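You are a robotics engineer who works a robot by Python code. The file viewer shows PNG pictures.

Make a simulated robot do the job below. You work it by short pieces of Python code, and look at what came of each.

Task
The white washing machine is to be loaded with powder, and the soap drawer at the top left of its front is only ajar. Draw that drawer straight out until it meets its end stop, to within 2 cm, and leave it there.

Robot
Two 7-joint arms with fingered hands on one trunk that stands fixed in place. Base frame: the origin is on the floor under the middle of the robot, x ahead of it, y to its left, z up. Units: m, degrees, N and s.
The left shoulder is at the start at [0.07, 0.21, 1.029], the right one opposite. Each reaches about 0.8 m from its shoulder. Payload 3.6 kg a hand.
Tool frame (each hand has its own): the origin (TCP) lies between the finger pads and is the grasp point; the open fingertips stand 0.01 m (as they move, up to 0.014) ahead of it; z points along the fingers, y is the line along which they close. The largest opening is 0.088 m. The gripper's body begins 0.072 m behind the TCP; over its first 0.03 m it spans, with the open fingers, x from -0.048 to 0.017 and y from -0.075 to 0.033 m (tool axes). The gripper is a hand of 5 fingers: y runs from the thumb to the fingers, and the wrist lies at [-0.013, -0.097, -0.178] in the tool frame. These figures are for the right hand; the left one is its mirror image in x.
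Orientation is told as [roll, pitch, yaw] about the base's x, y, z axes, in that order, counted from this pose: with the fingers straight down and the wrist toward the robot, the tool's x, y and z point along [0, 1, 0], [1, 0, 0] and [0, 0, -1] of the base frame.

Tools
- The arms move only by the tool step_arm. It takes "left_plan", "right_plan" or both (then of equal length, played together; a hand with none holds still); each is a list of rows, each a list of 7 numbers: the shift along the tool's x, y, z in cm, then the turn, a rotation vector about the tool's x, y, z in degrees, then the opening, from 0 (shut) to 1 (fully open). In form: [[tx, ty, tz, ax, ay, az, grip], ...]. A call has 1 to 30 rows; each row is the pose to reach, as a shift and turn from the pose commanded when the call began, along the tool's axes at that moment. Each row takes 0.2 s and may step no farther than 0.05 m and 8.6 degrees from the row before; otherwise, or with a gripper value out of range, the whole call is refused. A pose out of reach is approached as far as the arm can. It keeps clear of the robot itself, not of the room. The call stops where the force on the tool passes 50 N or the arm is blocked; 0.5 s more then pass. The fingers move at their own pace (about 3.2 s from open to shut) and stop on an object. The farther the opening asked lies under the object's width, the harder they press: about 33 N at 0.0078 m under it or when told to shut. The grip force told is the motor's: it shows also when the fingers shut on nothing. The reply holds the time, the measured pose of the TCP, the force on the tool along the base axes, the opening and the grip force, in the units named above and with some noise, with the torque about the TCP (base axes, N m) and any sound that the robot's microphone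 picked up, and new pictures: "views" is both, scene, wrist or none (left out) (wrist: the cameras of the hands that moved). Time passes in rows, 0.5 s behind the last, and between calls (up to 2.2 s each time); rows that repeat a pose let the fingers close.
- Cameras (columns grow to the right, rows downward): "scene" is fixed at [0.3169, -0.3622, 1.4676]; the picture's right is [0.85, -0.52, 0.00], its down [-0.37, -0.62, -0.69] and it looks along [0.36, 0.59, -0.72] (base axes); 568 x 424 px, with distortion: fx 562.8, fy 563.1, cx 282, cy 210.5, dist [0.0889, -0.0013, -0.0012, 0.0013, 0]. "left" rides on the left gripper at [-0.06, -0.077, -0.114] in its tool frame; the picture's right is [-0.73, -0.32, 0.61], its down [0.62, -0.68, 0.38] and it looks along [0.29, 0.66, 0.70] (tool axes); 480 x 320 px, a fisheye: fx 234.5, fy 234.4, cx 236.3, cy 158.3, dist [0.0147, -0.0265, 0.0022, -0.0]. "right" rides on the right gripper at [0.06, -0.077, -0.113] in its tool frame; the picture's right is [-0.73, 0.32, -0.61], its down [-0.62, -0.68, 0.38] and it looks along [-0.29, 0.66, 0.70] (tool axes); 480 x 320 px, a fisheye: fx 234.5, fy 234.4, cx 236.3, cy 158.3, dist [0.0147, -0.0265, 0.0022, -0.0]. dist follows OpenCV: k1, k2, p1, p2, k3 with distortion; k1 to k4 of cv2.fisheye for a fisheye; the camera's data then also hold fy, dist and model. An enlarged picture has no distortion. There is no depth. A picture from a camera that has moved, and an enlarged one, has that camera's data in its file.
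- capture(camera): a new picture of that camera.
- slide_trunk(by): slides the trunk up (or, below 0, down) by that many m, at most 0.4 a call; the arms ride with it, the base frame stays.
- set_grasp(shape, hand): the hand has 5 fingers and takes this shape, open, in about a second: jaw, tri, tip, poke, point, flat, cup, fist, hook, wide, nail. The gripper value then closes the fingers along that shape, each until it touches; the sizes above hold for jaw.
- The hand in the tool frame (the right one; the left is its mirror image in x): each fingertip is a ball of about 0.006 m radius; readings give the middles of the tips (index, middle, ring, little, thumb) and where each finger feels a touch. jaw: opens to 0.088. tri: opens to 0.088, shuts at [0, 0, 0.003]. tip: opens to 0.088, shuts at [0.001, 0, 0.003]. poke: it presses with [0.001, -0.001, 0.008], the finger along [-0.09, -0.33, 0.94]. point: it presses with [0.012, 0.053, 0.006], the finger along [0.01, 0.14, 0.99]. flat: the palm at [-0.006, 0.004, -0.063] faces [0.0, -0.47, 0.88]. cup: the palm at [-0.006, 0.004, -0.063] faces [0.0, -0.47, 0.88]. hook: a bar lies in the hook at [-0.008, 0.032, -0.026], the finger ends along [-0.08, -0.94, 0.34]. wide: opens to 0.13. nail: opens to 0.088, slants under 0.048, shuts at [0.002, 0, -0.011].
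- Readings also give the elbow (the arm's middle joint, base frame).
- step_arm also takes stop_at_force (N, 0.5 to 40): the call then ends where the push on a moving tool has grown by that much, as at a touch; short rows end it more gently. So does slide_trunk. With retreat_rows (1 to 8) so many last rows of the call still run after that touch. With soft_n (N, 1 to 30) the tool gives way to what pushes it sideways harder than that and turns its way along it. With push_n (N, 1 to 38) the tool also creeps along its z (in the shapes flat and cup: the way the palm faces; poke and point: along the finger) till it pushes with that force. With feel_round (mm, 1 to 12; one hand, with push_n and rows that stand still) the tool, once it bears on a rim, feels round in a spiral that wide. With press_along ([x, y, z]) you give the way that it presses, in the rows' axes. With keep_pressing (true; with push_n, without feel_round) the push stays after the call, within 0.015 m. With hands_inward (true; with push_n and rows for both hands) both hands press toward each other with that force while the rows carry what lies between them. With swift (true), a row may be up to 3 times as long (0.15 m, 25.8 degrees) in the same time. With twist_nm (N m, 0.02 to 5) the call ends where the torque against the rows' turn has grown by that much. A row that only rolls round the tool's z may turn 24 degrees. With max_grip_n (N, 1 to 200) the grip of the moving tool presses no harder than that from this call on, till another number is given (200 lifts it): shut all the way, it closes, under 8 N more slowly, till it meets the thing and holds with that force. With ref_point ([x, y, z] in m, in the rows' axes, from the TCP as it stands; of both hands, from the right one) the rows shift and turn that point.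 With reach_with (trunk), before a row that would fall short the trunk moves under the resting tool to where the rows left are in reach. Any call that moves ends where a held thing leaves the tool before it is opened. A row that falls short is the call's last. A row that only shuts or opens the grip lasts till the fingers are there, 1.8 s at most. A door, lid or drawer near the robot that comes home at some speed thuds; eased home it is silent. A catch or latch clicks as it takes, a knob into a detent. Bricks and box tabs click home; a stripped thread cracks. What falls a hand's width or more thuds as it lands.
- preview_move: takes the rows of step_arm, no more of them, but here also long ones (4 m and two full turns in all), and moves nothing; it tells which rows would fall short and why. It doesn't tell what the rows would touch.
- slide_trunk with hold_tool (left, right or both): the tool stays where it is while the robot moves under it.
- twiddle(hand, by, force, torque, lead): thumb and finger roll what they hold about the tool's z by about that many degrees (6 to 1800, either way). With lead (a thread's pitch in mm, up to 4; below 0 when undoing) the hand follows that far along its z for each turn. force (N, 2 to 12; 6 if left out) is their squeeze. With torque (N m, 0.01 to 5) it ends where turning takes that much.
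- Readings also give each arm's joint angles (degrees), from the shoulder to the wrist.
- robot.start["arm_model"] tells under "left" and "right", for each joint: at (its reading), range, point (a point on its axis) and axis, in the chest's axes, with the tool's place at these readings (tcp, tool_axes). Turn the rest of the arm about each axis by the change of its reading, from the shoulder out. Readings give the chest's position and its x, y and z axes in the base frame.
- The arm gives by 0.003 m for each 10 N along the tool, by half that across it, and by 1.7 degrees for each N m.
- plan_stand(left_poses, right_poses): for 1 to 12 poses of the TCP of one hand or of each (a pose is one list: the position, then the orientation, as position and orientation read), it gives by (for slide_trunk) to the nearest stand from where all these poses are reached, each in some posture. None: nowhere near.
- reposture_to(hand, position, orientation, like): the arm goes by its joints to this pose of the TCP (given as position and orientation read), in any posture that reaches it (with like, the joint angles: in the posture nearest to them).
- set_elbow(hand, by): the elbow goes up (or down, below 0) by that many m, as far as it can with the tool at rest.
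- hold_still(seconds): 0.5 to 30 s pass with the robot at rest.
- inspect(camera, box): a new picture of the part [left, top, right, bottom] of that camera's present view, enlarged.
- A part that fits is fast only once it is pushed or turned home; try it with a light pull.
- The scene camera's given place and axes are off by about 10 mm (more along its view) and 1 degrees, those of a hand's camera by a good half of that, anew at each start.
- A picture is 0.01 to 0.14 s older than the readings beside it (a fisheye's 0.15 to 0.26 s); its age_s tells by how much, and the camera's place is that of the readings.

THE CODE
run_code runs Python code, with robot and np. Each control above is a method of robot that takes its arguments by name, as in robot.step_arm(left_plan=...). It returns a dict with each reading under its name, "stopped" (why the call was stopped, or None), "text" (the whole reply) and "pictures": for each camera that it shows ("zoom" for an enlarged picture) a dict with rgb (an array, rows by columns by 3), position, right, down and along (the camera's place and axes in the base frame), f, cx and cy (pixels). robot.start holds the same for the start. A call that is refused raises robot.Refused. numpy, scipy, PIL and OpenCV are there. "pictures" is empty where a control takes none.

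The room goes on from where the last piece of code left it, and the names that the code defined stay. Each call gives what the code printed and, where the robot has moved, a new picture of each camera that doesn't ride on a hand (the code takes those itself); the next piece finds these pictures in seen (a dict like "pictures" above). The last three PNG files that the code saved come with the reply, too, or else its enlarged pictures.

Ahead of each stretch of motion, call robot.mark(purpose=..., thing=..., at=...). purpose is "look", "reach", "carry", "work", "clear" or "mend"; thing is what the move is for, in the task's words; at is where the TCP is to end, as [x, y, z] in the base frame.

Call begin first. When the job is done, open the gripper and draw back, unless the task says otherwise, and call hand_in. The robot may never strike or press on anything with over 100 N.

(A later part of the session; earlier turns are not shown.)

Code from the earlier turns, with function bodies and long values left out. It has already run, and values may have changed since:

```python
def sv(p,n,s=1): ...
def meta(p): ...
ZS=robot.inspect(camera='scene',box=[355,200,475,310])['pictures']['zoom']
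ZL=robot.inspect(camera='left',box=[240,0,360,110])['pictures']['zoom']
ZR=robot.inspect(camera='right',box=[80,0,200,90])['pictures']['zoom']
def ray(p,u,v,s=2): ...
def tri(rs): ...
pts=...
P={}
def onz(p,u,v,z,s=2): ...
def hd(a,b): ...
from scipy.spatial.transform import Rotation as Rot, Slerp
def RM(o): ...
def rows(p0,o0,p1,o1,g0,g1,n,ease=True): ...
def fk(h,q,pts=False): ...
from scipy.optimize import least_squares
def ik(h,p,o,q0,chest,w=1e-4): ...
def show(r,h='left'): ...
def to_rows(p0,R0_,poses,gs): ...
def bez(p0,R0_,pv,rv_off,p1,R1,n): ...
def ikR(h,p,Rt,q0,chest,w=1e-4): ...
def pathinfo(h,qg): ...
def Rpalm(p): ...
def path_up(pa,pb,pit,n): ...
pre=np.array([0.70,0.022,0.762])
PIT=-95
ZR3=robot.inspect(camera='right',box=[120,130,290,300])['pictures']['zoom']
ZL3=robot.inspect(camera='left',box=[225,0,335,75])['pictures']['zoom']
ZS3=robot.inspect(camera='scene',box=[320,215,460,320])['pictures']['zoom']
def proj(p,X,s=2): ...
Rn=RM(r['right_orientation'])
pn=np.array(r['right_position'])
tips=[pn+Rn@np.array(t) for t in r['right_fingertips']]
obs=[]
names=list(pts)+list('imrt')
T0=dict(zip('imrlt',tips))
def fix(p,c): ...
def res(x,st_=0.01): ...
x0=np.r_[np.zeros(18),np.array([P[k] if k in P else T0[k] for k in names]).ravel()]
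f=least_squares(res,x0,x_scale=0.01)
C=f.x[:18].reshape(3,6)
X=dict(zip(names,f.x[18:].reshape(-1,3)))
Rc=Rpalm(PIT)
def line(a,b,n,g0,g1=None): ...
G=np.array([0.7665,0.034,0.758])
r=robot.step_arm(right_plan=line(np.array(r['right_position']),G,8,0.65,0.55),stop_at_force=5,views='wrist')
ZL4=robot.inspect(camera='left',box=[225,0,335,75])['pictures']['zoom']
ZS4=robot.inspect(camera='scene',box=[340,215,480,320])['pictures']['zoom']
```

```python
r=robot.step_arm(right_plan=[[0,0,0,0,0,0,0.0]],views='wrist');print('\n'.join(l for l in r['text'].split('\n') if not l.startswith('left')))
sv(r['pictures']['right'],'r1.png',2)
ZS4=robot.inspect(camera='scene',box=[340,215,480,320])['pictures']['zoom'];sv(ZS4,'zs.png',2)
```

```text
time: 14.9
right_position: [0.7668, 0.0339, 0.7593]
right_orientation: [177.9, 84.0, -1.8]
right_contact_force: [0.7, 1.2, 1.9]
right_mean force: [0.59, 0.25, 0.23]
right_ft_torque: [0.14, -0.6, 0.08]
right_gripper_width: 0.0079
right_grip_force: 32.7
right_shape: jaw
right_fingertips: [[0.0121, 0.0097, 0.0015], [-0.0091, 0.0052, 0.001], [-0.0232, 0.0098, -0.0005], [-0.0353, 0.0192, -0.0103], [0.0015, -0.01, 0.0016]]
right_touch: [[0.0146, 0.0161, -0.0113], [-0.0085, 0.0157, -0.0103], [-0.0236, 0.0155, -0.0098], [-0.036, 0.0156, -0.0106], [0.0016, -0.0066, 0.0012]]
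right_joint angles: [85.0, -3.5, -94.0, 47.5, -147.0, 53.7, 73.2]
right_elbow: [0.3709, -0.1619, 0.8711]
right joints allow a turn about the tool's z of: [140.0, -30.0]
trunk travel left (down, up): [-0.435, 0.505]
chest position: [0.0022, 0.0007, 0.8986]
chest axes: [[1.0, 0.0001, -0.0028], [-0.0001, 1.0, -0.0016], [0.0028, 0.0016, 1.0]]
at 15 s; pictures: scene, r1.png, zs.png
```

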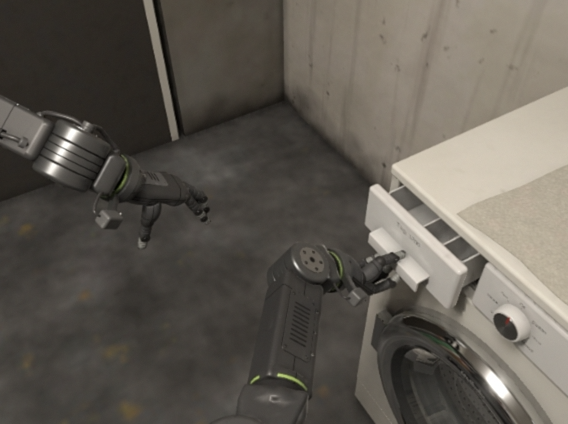

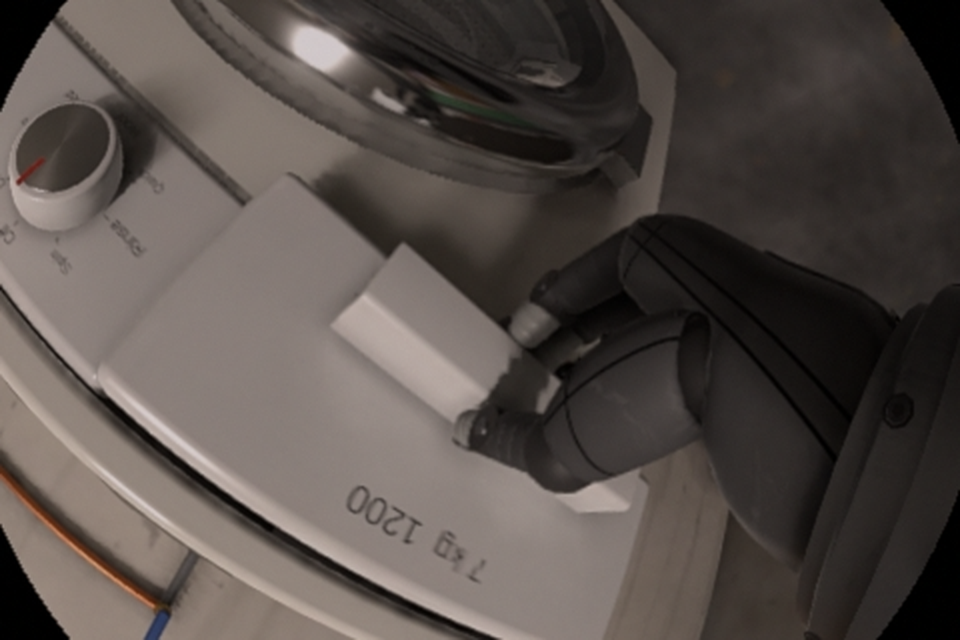

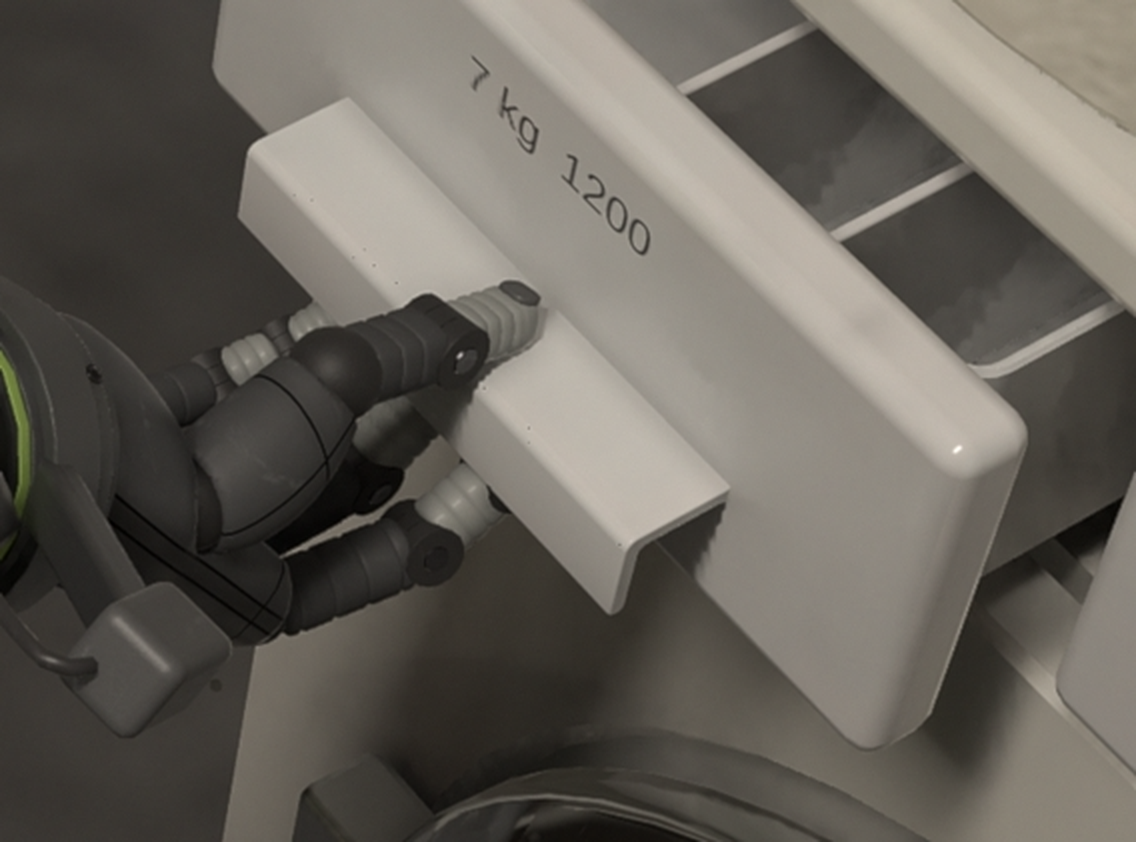

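```python
a=np.array(r['right_position'])
robot.mark(purpose='work',thing='soap drawer',at=(a+[-0.13,0,0]).tolist())
r=robot.step_arm(right_plan=line(a,a+[-0.21,0,0],30,0.0),stop_at_force=12,soft_n=6,views='wrist')
def pr_(r): print('\n'.join(l for l in r['text'].split('\n') if not l.startswith('left')))
pr_(r)
sv(r['pictures']['right'],'r1.png',2)
ZS5=robot.inspect(camera='scene',box=[260,170,520,370])['pictures']['zoom'];sv(ZS5,'zs.png',2)
```

```text
time: 22.2
right_position: [0.6104, 0.0335, 0.7622]
right_orientation: [-176.4, 76.5, 3.8]
right_contact_force: [7.3, 2.6, -0.7]
right_ft_torque: [0.1, -0.43, 0.02]
right_gripper_width: 0.0064
right_grip_force: 32.9
right_shape: jaw
right_fingertips: [[0.0121, 0.0079, 0.0006], [-0.0091, 0.0035, 0.0007], [-0.022, 0.0066, -0.0013], [-0.0359, 0.0185, -0.0098], [0.0001, -0.0098, 0.0016]]
right_touch: [[0.015, 0.0147, -0.0119], [-0.0093, 0.0146, -0.0124], [-0.0263, 0.0164, -0.0129], [-0.0346, 0.0151, -0.0119], [0.0001, -0.0061, 0.0015]]
right_joint angles: [93.7, 9.2, -109.2, 98.8, -157.5, 80.9, 107.9]
right_elbow: [0.3775, -0.2331, 0.9078]
right joints allow a turn about the tool's z of: [20.0, -40.0]
trunk travel left (down, up): [-0.435, 0.505]
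chest position: [0.0027, 0.0007, 0.8985]
chest axes: [[1.0, 0.0001, -0.0034], [-0.0001, 1.0, -0.0016], [0.0034, 0.0016, 1.0]]
stopped in row 25 (right hand): the force on the tool changed by as much as was asked; the commanded pose now lies on the row's line, as far along as the tool got
at 22 s; pictures: scene, r1.png, zs.png
```

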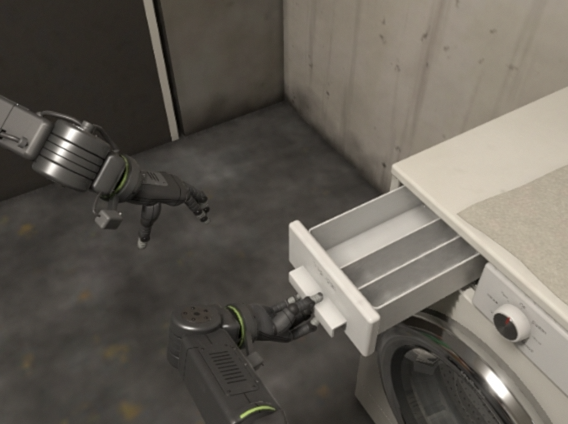

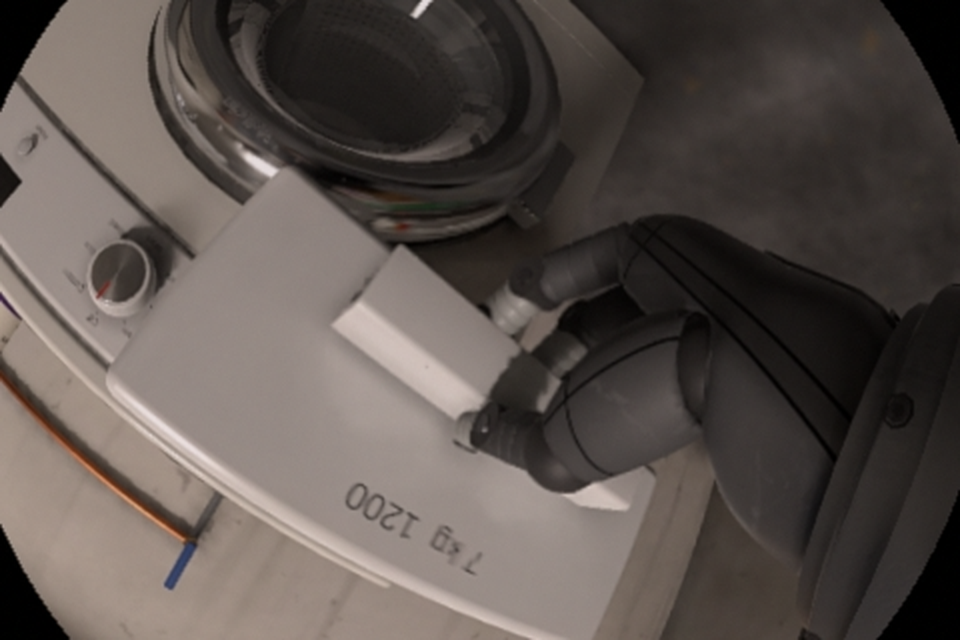

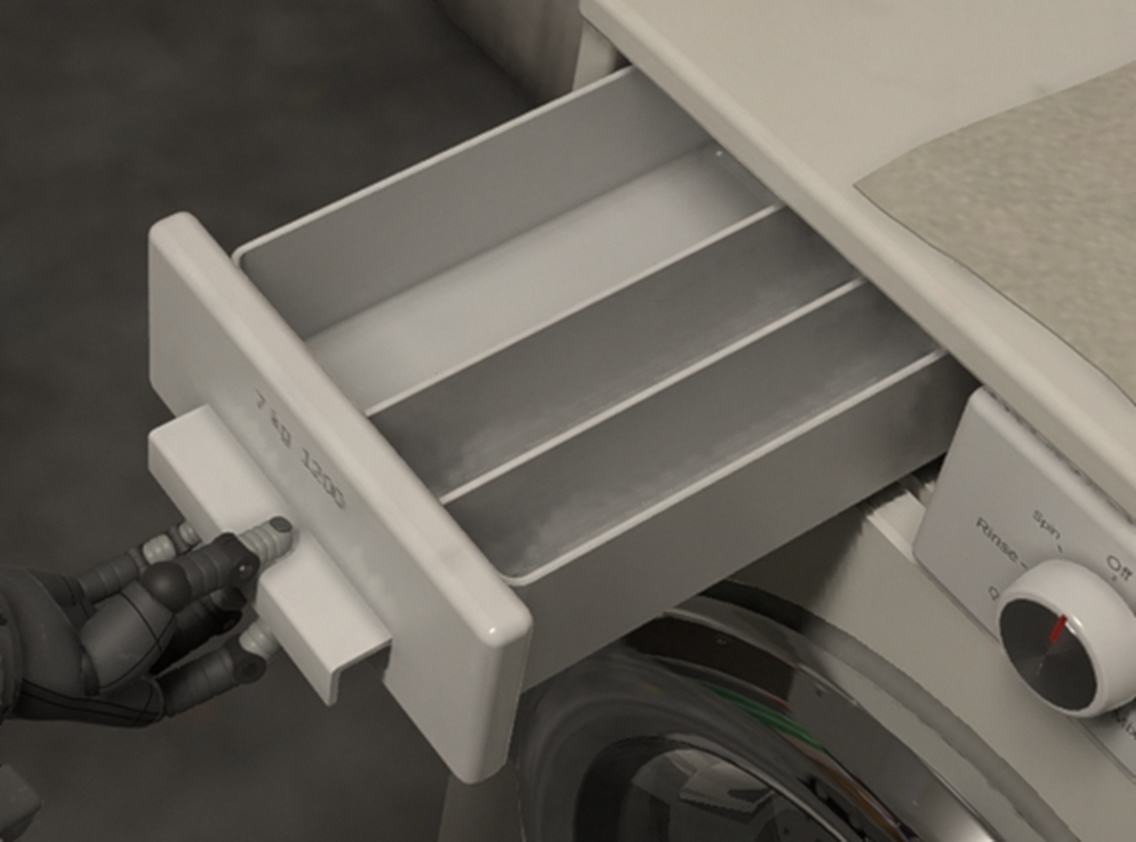

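```python
Z=fix(ZS5,C[0])
print('handle backR',onz(Z,391,637,0.7683),'backL',onz(Z,207,404,0.7681))
for z in (0.75,0.76,0.77): print('tray floor back corner',onz(Z,716,146,z))
print('tray rim L',onz(Z,630,68,0.815),onz(Z,630,68,0.805))
ZS6=robot.inspect(camera='scene',box=[385,170,500,300])['pictures']['zoom'];sv(ZS6,'zs.png',2)
L2=robot.capture(camera='left')['pictures']['left'];sv(L2,'l1.png',2)
a=np.array(r['right_position']);Ra=RM(r['right_orientation']);print(Ra)
sl=Slerp([0,1],Rot.from_matrix([Ra,Rpalm(-90)]))
ret=[(a+np.array([-0.085,-0.02,0.0])*t,sl(t).as_matrix()) for t in (0.08,0.2,0.38,0.58,0.78,0.92,1)]
print(robot.preview_move(right_plan=to_rows(a,Ra,ret,[.7]*7))['text'])
```

```text
handle backR [ 0.6209 -0.0196  0.7683] backL [0.6217 0.0992 0.7681]
tray floor back corner [0.8871 0.116  0.75  ]
tray floor back corner [0.8791 0.1093 0.76  ]
tray floor back corner [0.8711 0.1027 0.77  ]
tray rim L [0.835  0.1237 0.815 ] [0.843  0.1311 0.805 ]
[[ 0.0052  0.2329  0.9725]
 [-0.9999  0.0155  0.0017]
 [-0.0147 -0.9724  0.233 ]]
every row is in reach
right fingertips at the last pose, as now bent (base frame): [[0.525, 0.001, 0.753], [0.525, 0.022, 0.758], [0.523, 0.036, 0.754], [0.514, 0.049, 0.743], [0.525, 0.013, 0.771]]
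at 22 s; pictures: scene, zs.png, l1.png
```

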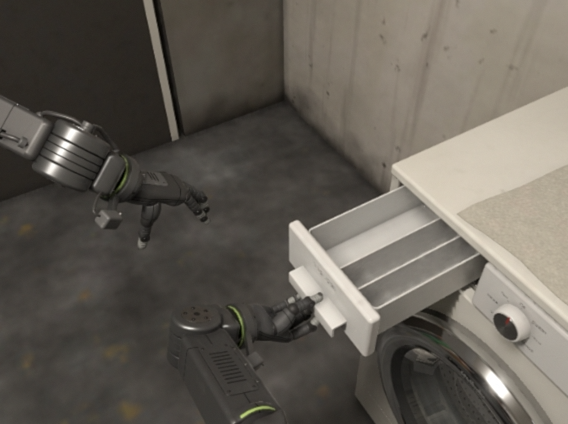

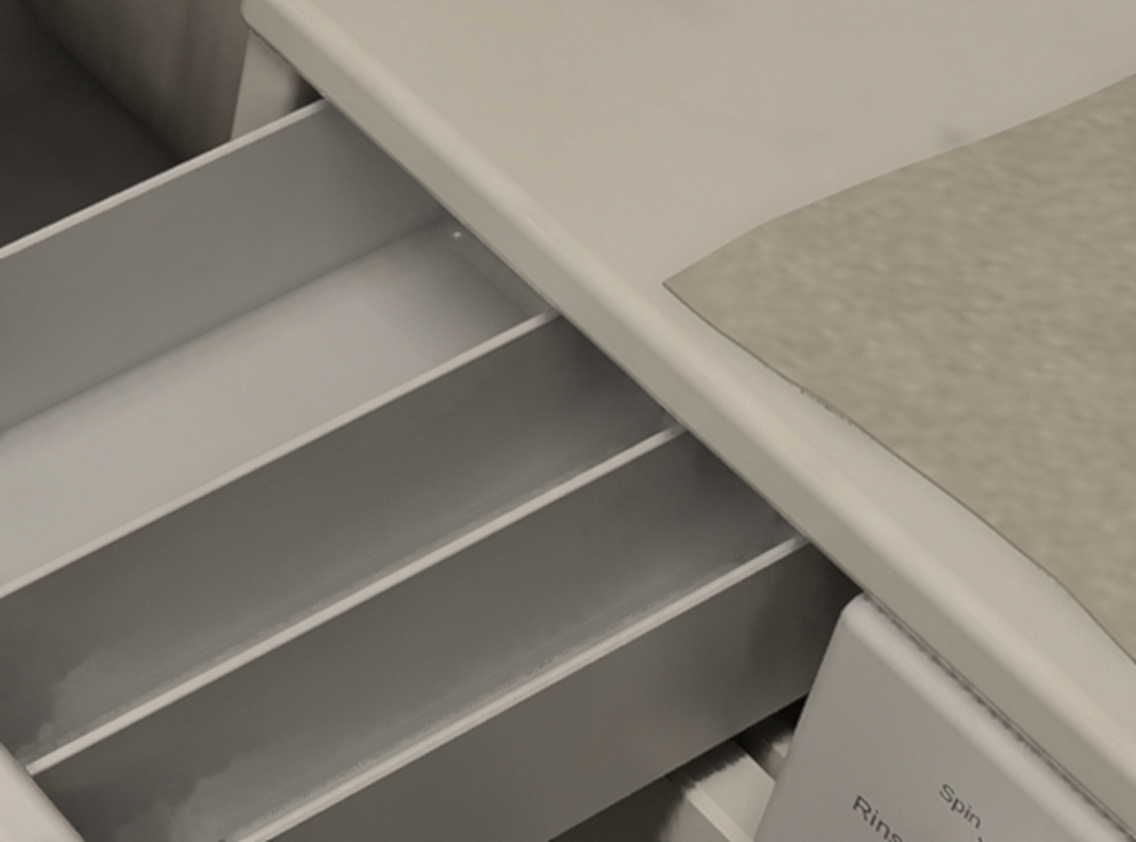

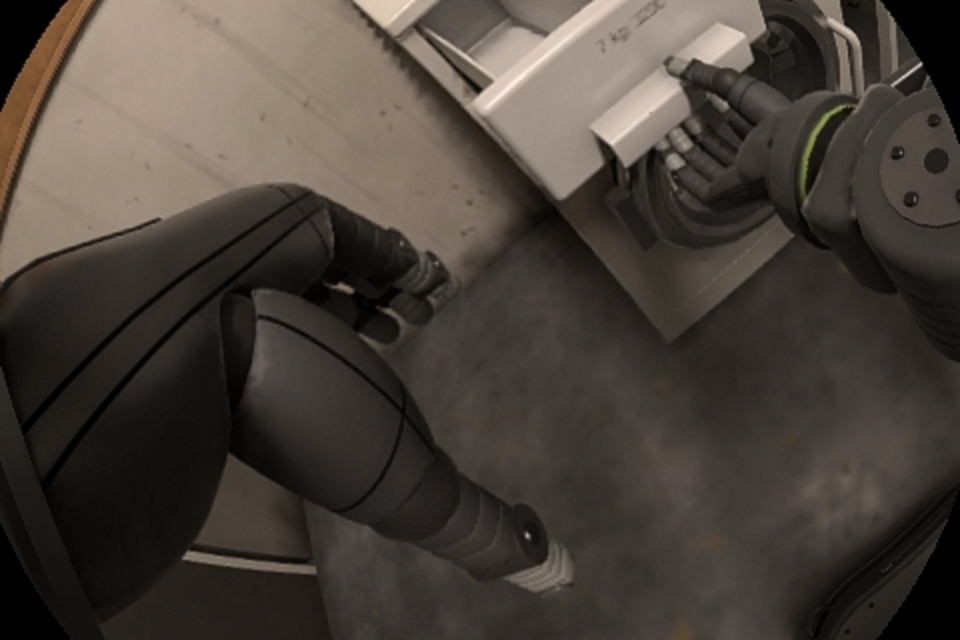

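```python
robot.mark(purpose='work',thing='soap drawer',at=(a+[-0.003,0,0]).tolist())
r=robot.step_arm(right_plan=to_rows(a,Ra,[(a+np.array([-0.0015*i,0,0]),Ra) for i in range(1,13)],[0.]*12),stop_at_force=10)
pr_(r)
ZS7=robot.inspect(camera='scene',box=[260,170,520,370])['pictures']['zoom'];sv(ZS7,'zs.png',2)
```

```text
time: 23.9
right_position: [0.6105, 0.0335, 0.7626]
right_orientation: [-175.3, 76.0, 4.8]
right_contact_force: [5.9, 3.0, -0.9]
right_ft_torque: [0.05, -0.39, 0.04]
right_gripper_width: 0.0065
right_grip_force: 33.2
right_shape: jaw
right_fingertips: [[0.0121, 0.0079, 0.0006], [-0.0091, 0.0035, 0.0007], [-0.022, 0.0066, -0.0013], [-0.0359, 0.0185, -0.0098], [-0.0003, -0.0088, 0.0005]]
right_touch: [[0.0146, 0.0156, -0.0127], [-0.0096, 0.0145, -0.0129], [-0.0258, 0.0162, -0.0131], [-0.0357, 0.017, -0.0127], [0.0002, -0.0061, 0.0005]]
right_joint angles: [97.4, 7.7, -113.5, 98.8, -155.2, 79.5, 112.2]
right_elbow: [0.3767, -0.223, 0.9264]
right joints allow a turn about the tool's z of: [20.0, -40.0]
trunk travel left (down, up): [-0.435, 0.505]
chest position: [0.0026, 0.0007, 0.8986]
chest axes: [[1.0, 0.0, -0.0038], [0.0, 1.0, -0.0015], [0.0038, 0.0015, 1.0]]
stopped in row 6 (right hand): the force on the tool changed by as much as was asked; the commanded pose now lies on the row's line, as far along as the tool got
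at 24 s; pictures: scene, zs.png
```

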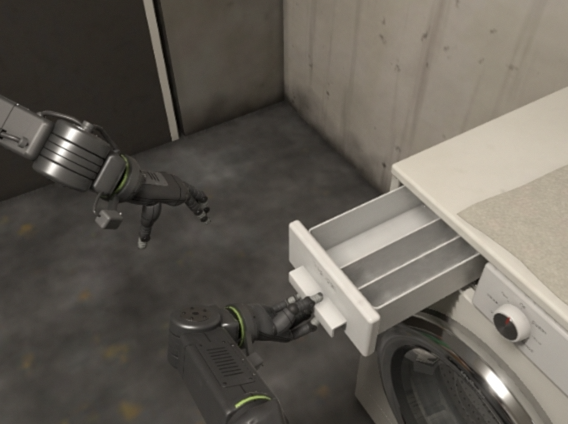

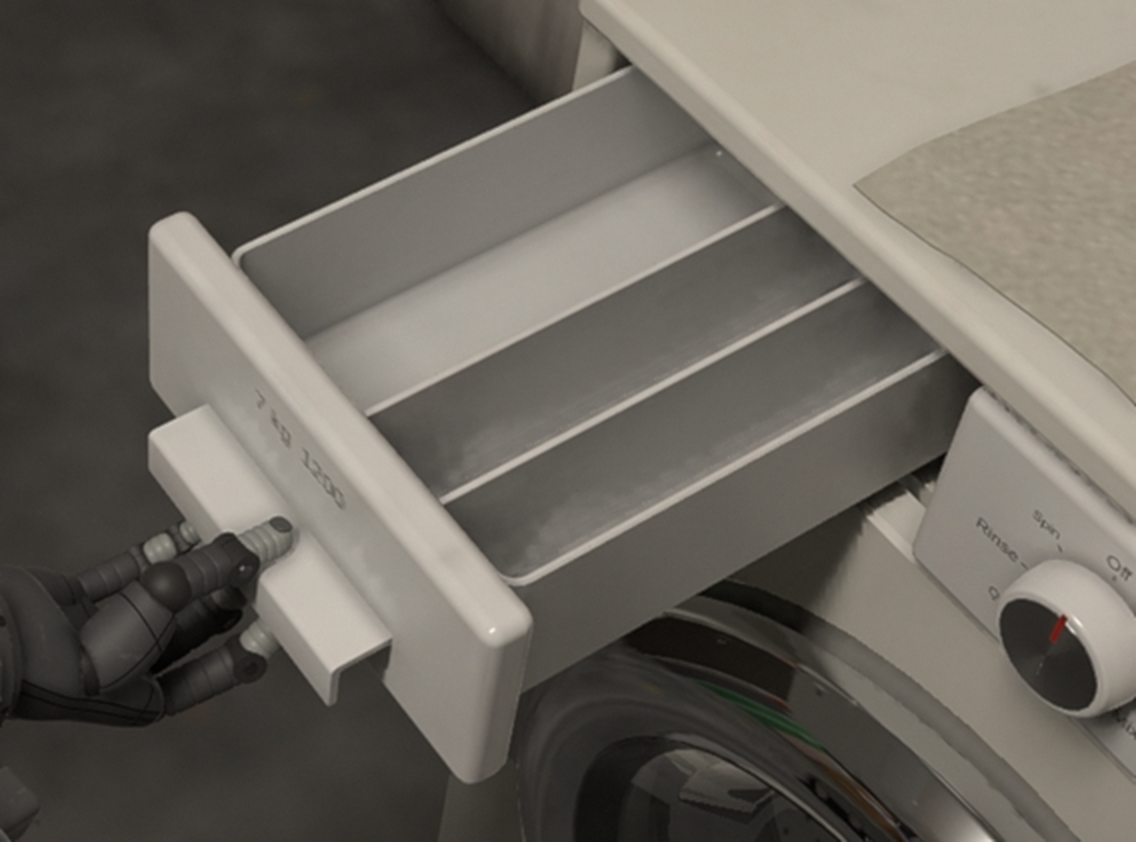

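```python
a=np.array(r['right_position']);Ra=RM(r['right_orientation'])
sl=Slerp([0,1],Rot.from_matrix([Ra,Rpalm(-90)]))
m=a+np.array([-0.008,0,-0.005]);e_=a+np.array([-0.10,-0.02,-0.005])
poses=[(a+(m-a)*(i/9)**1.3,sl(0.7*(i/9)**1.3).as_matrix()) for i in range(1,10)]
gs=[float(g) for g in np.linspace(0.14,0.62,9)]
for t in (0.06,0.17,0.33,0.52,0.71,0.86,0.96,1):
    poses.append((m+(e_-m)*t,sl(min(1,0.7+0.3*t)).as_matrix()))
gs+=[float(g) for g in np.linspace(0.68,1,8)]
pl=to_rows(a,Ra,poses,gs)
tx=robot.preview_move(right_plan=pl)['text'];print(tx)
if tx.startswith('every'):
    robot.mark(purpose='clear',thing='soap drawer',at=e_.tolist())
    r=robot.step_arm(right_plan=pl,views='wrist');pr_(r)
    sv(r['pictures']['right'],'r1.png',2)
    ZS8=robot.inspect(camera='scene',box=[260,170,520,370])['pictures']['zoom'];sv(ZS8,'zs.png',2)
```

```text
every row is in reach
right fingertips at the last pose, as now bent (base frame): [[0.509, 0.001, 0.749], [0.509, 0.022, 0.754], [0.507, 0.036, 0.75], [0.498, 0.049, 0.739], [0.509, 0.013, 0.766]]
time: 28.7
right_position: [0.5087, 0.0131, 0.7579]
right_orientation: [19.9, 89.2, -159.7]
right_contact_force: [-0.2, -0.6, -0.6]
right_ft_torque: [-0.02, 0.0, -0.01]
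right_gripper_width: 0.0879
right_grip_force: 0.1
right_shape: jaw
right_fingertips: [[0.0065, 0.0501, 0.0027], [-0.0094, 0.0507, 0.0032], [-0.0244, 0.0509, 0.0002], [-0.0348, 0.045, -0.0149], [0.0005, -0.05, 0.001]]
right_joint angles: [118.6, 4.6, -122.7, 119.4, -128.9, 74.9, 126.8]
right_elbow: [0.3463, -0.2079, 1.0304]
right joints allow a turn about the tool's z of: [40.0, -40.0]
trunk travel left (down, up): [-0.435, 0.505]
chest position: [0.002, 0.0006, 0.8982]
chest axes: [[1.0, 0.0, -0.0025], [0.0, 1.0, -0.0011], [0.0025, 0.0011, 1.0]]
at 29 s; pictures: scene, r1.png, zs.png
```

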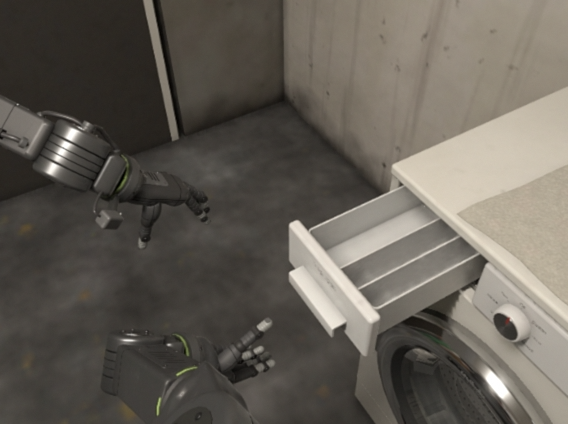

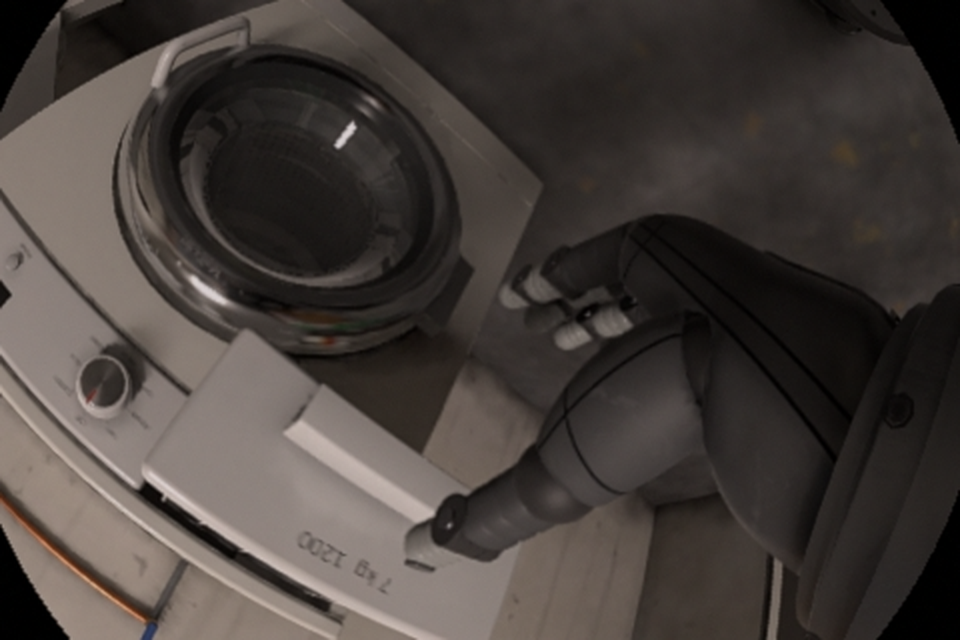

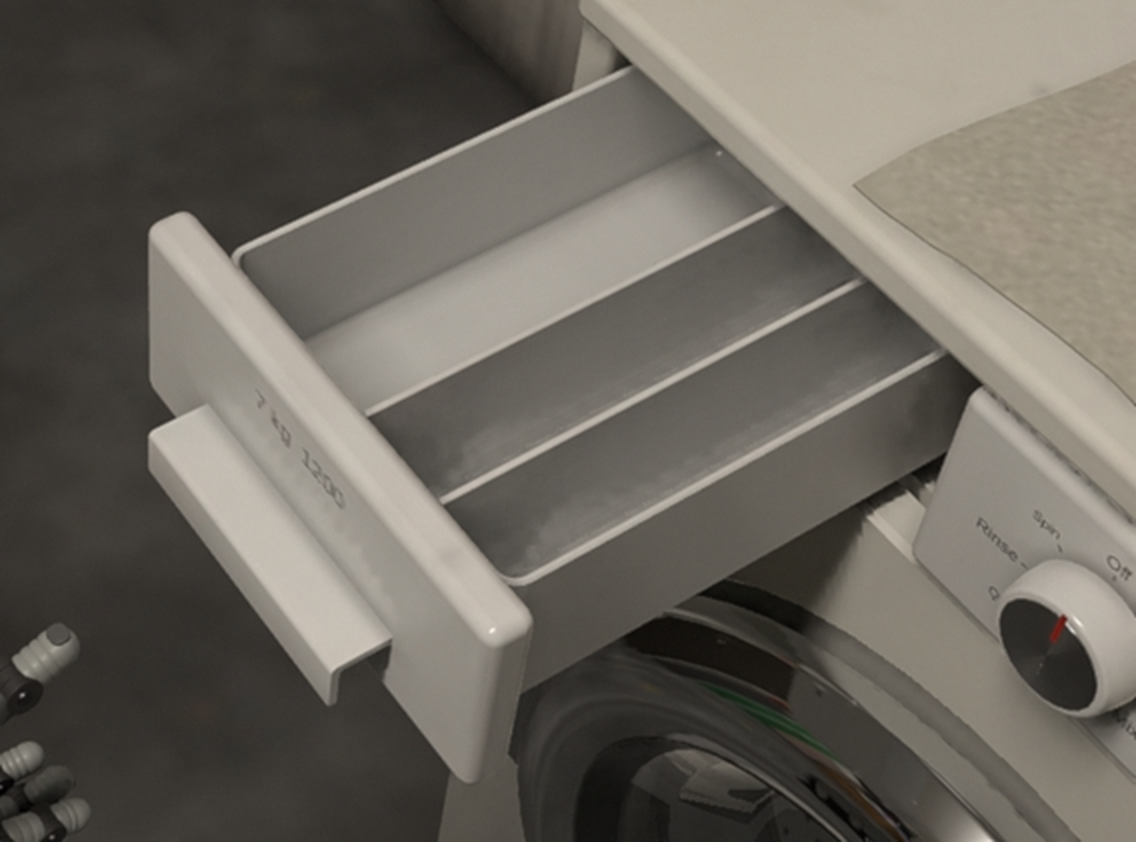

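Request:
hand_in()

```text
Handed in.
```

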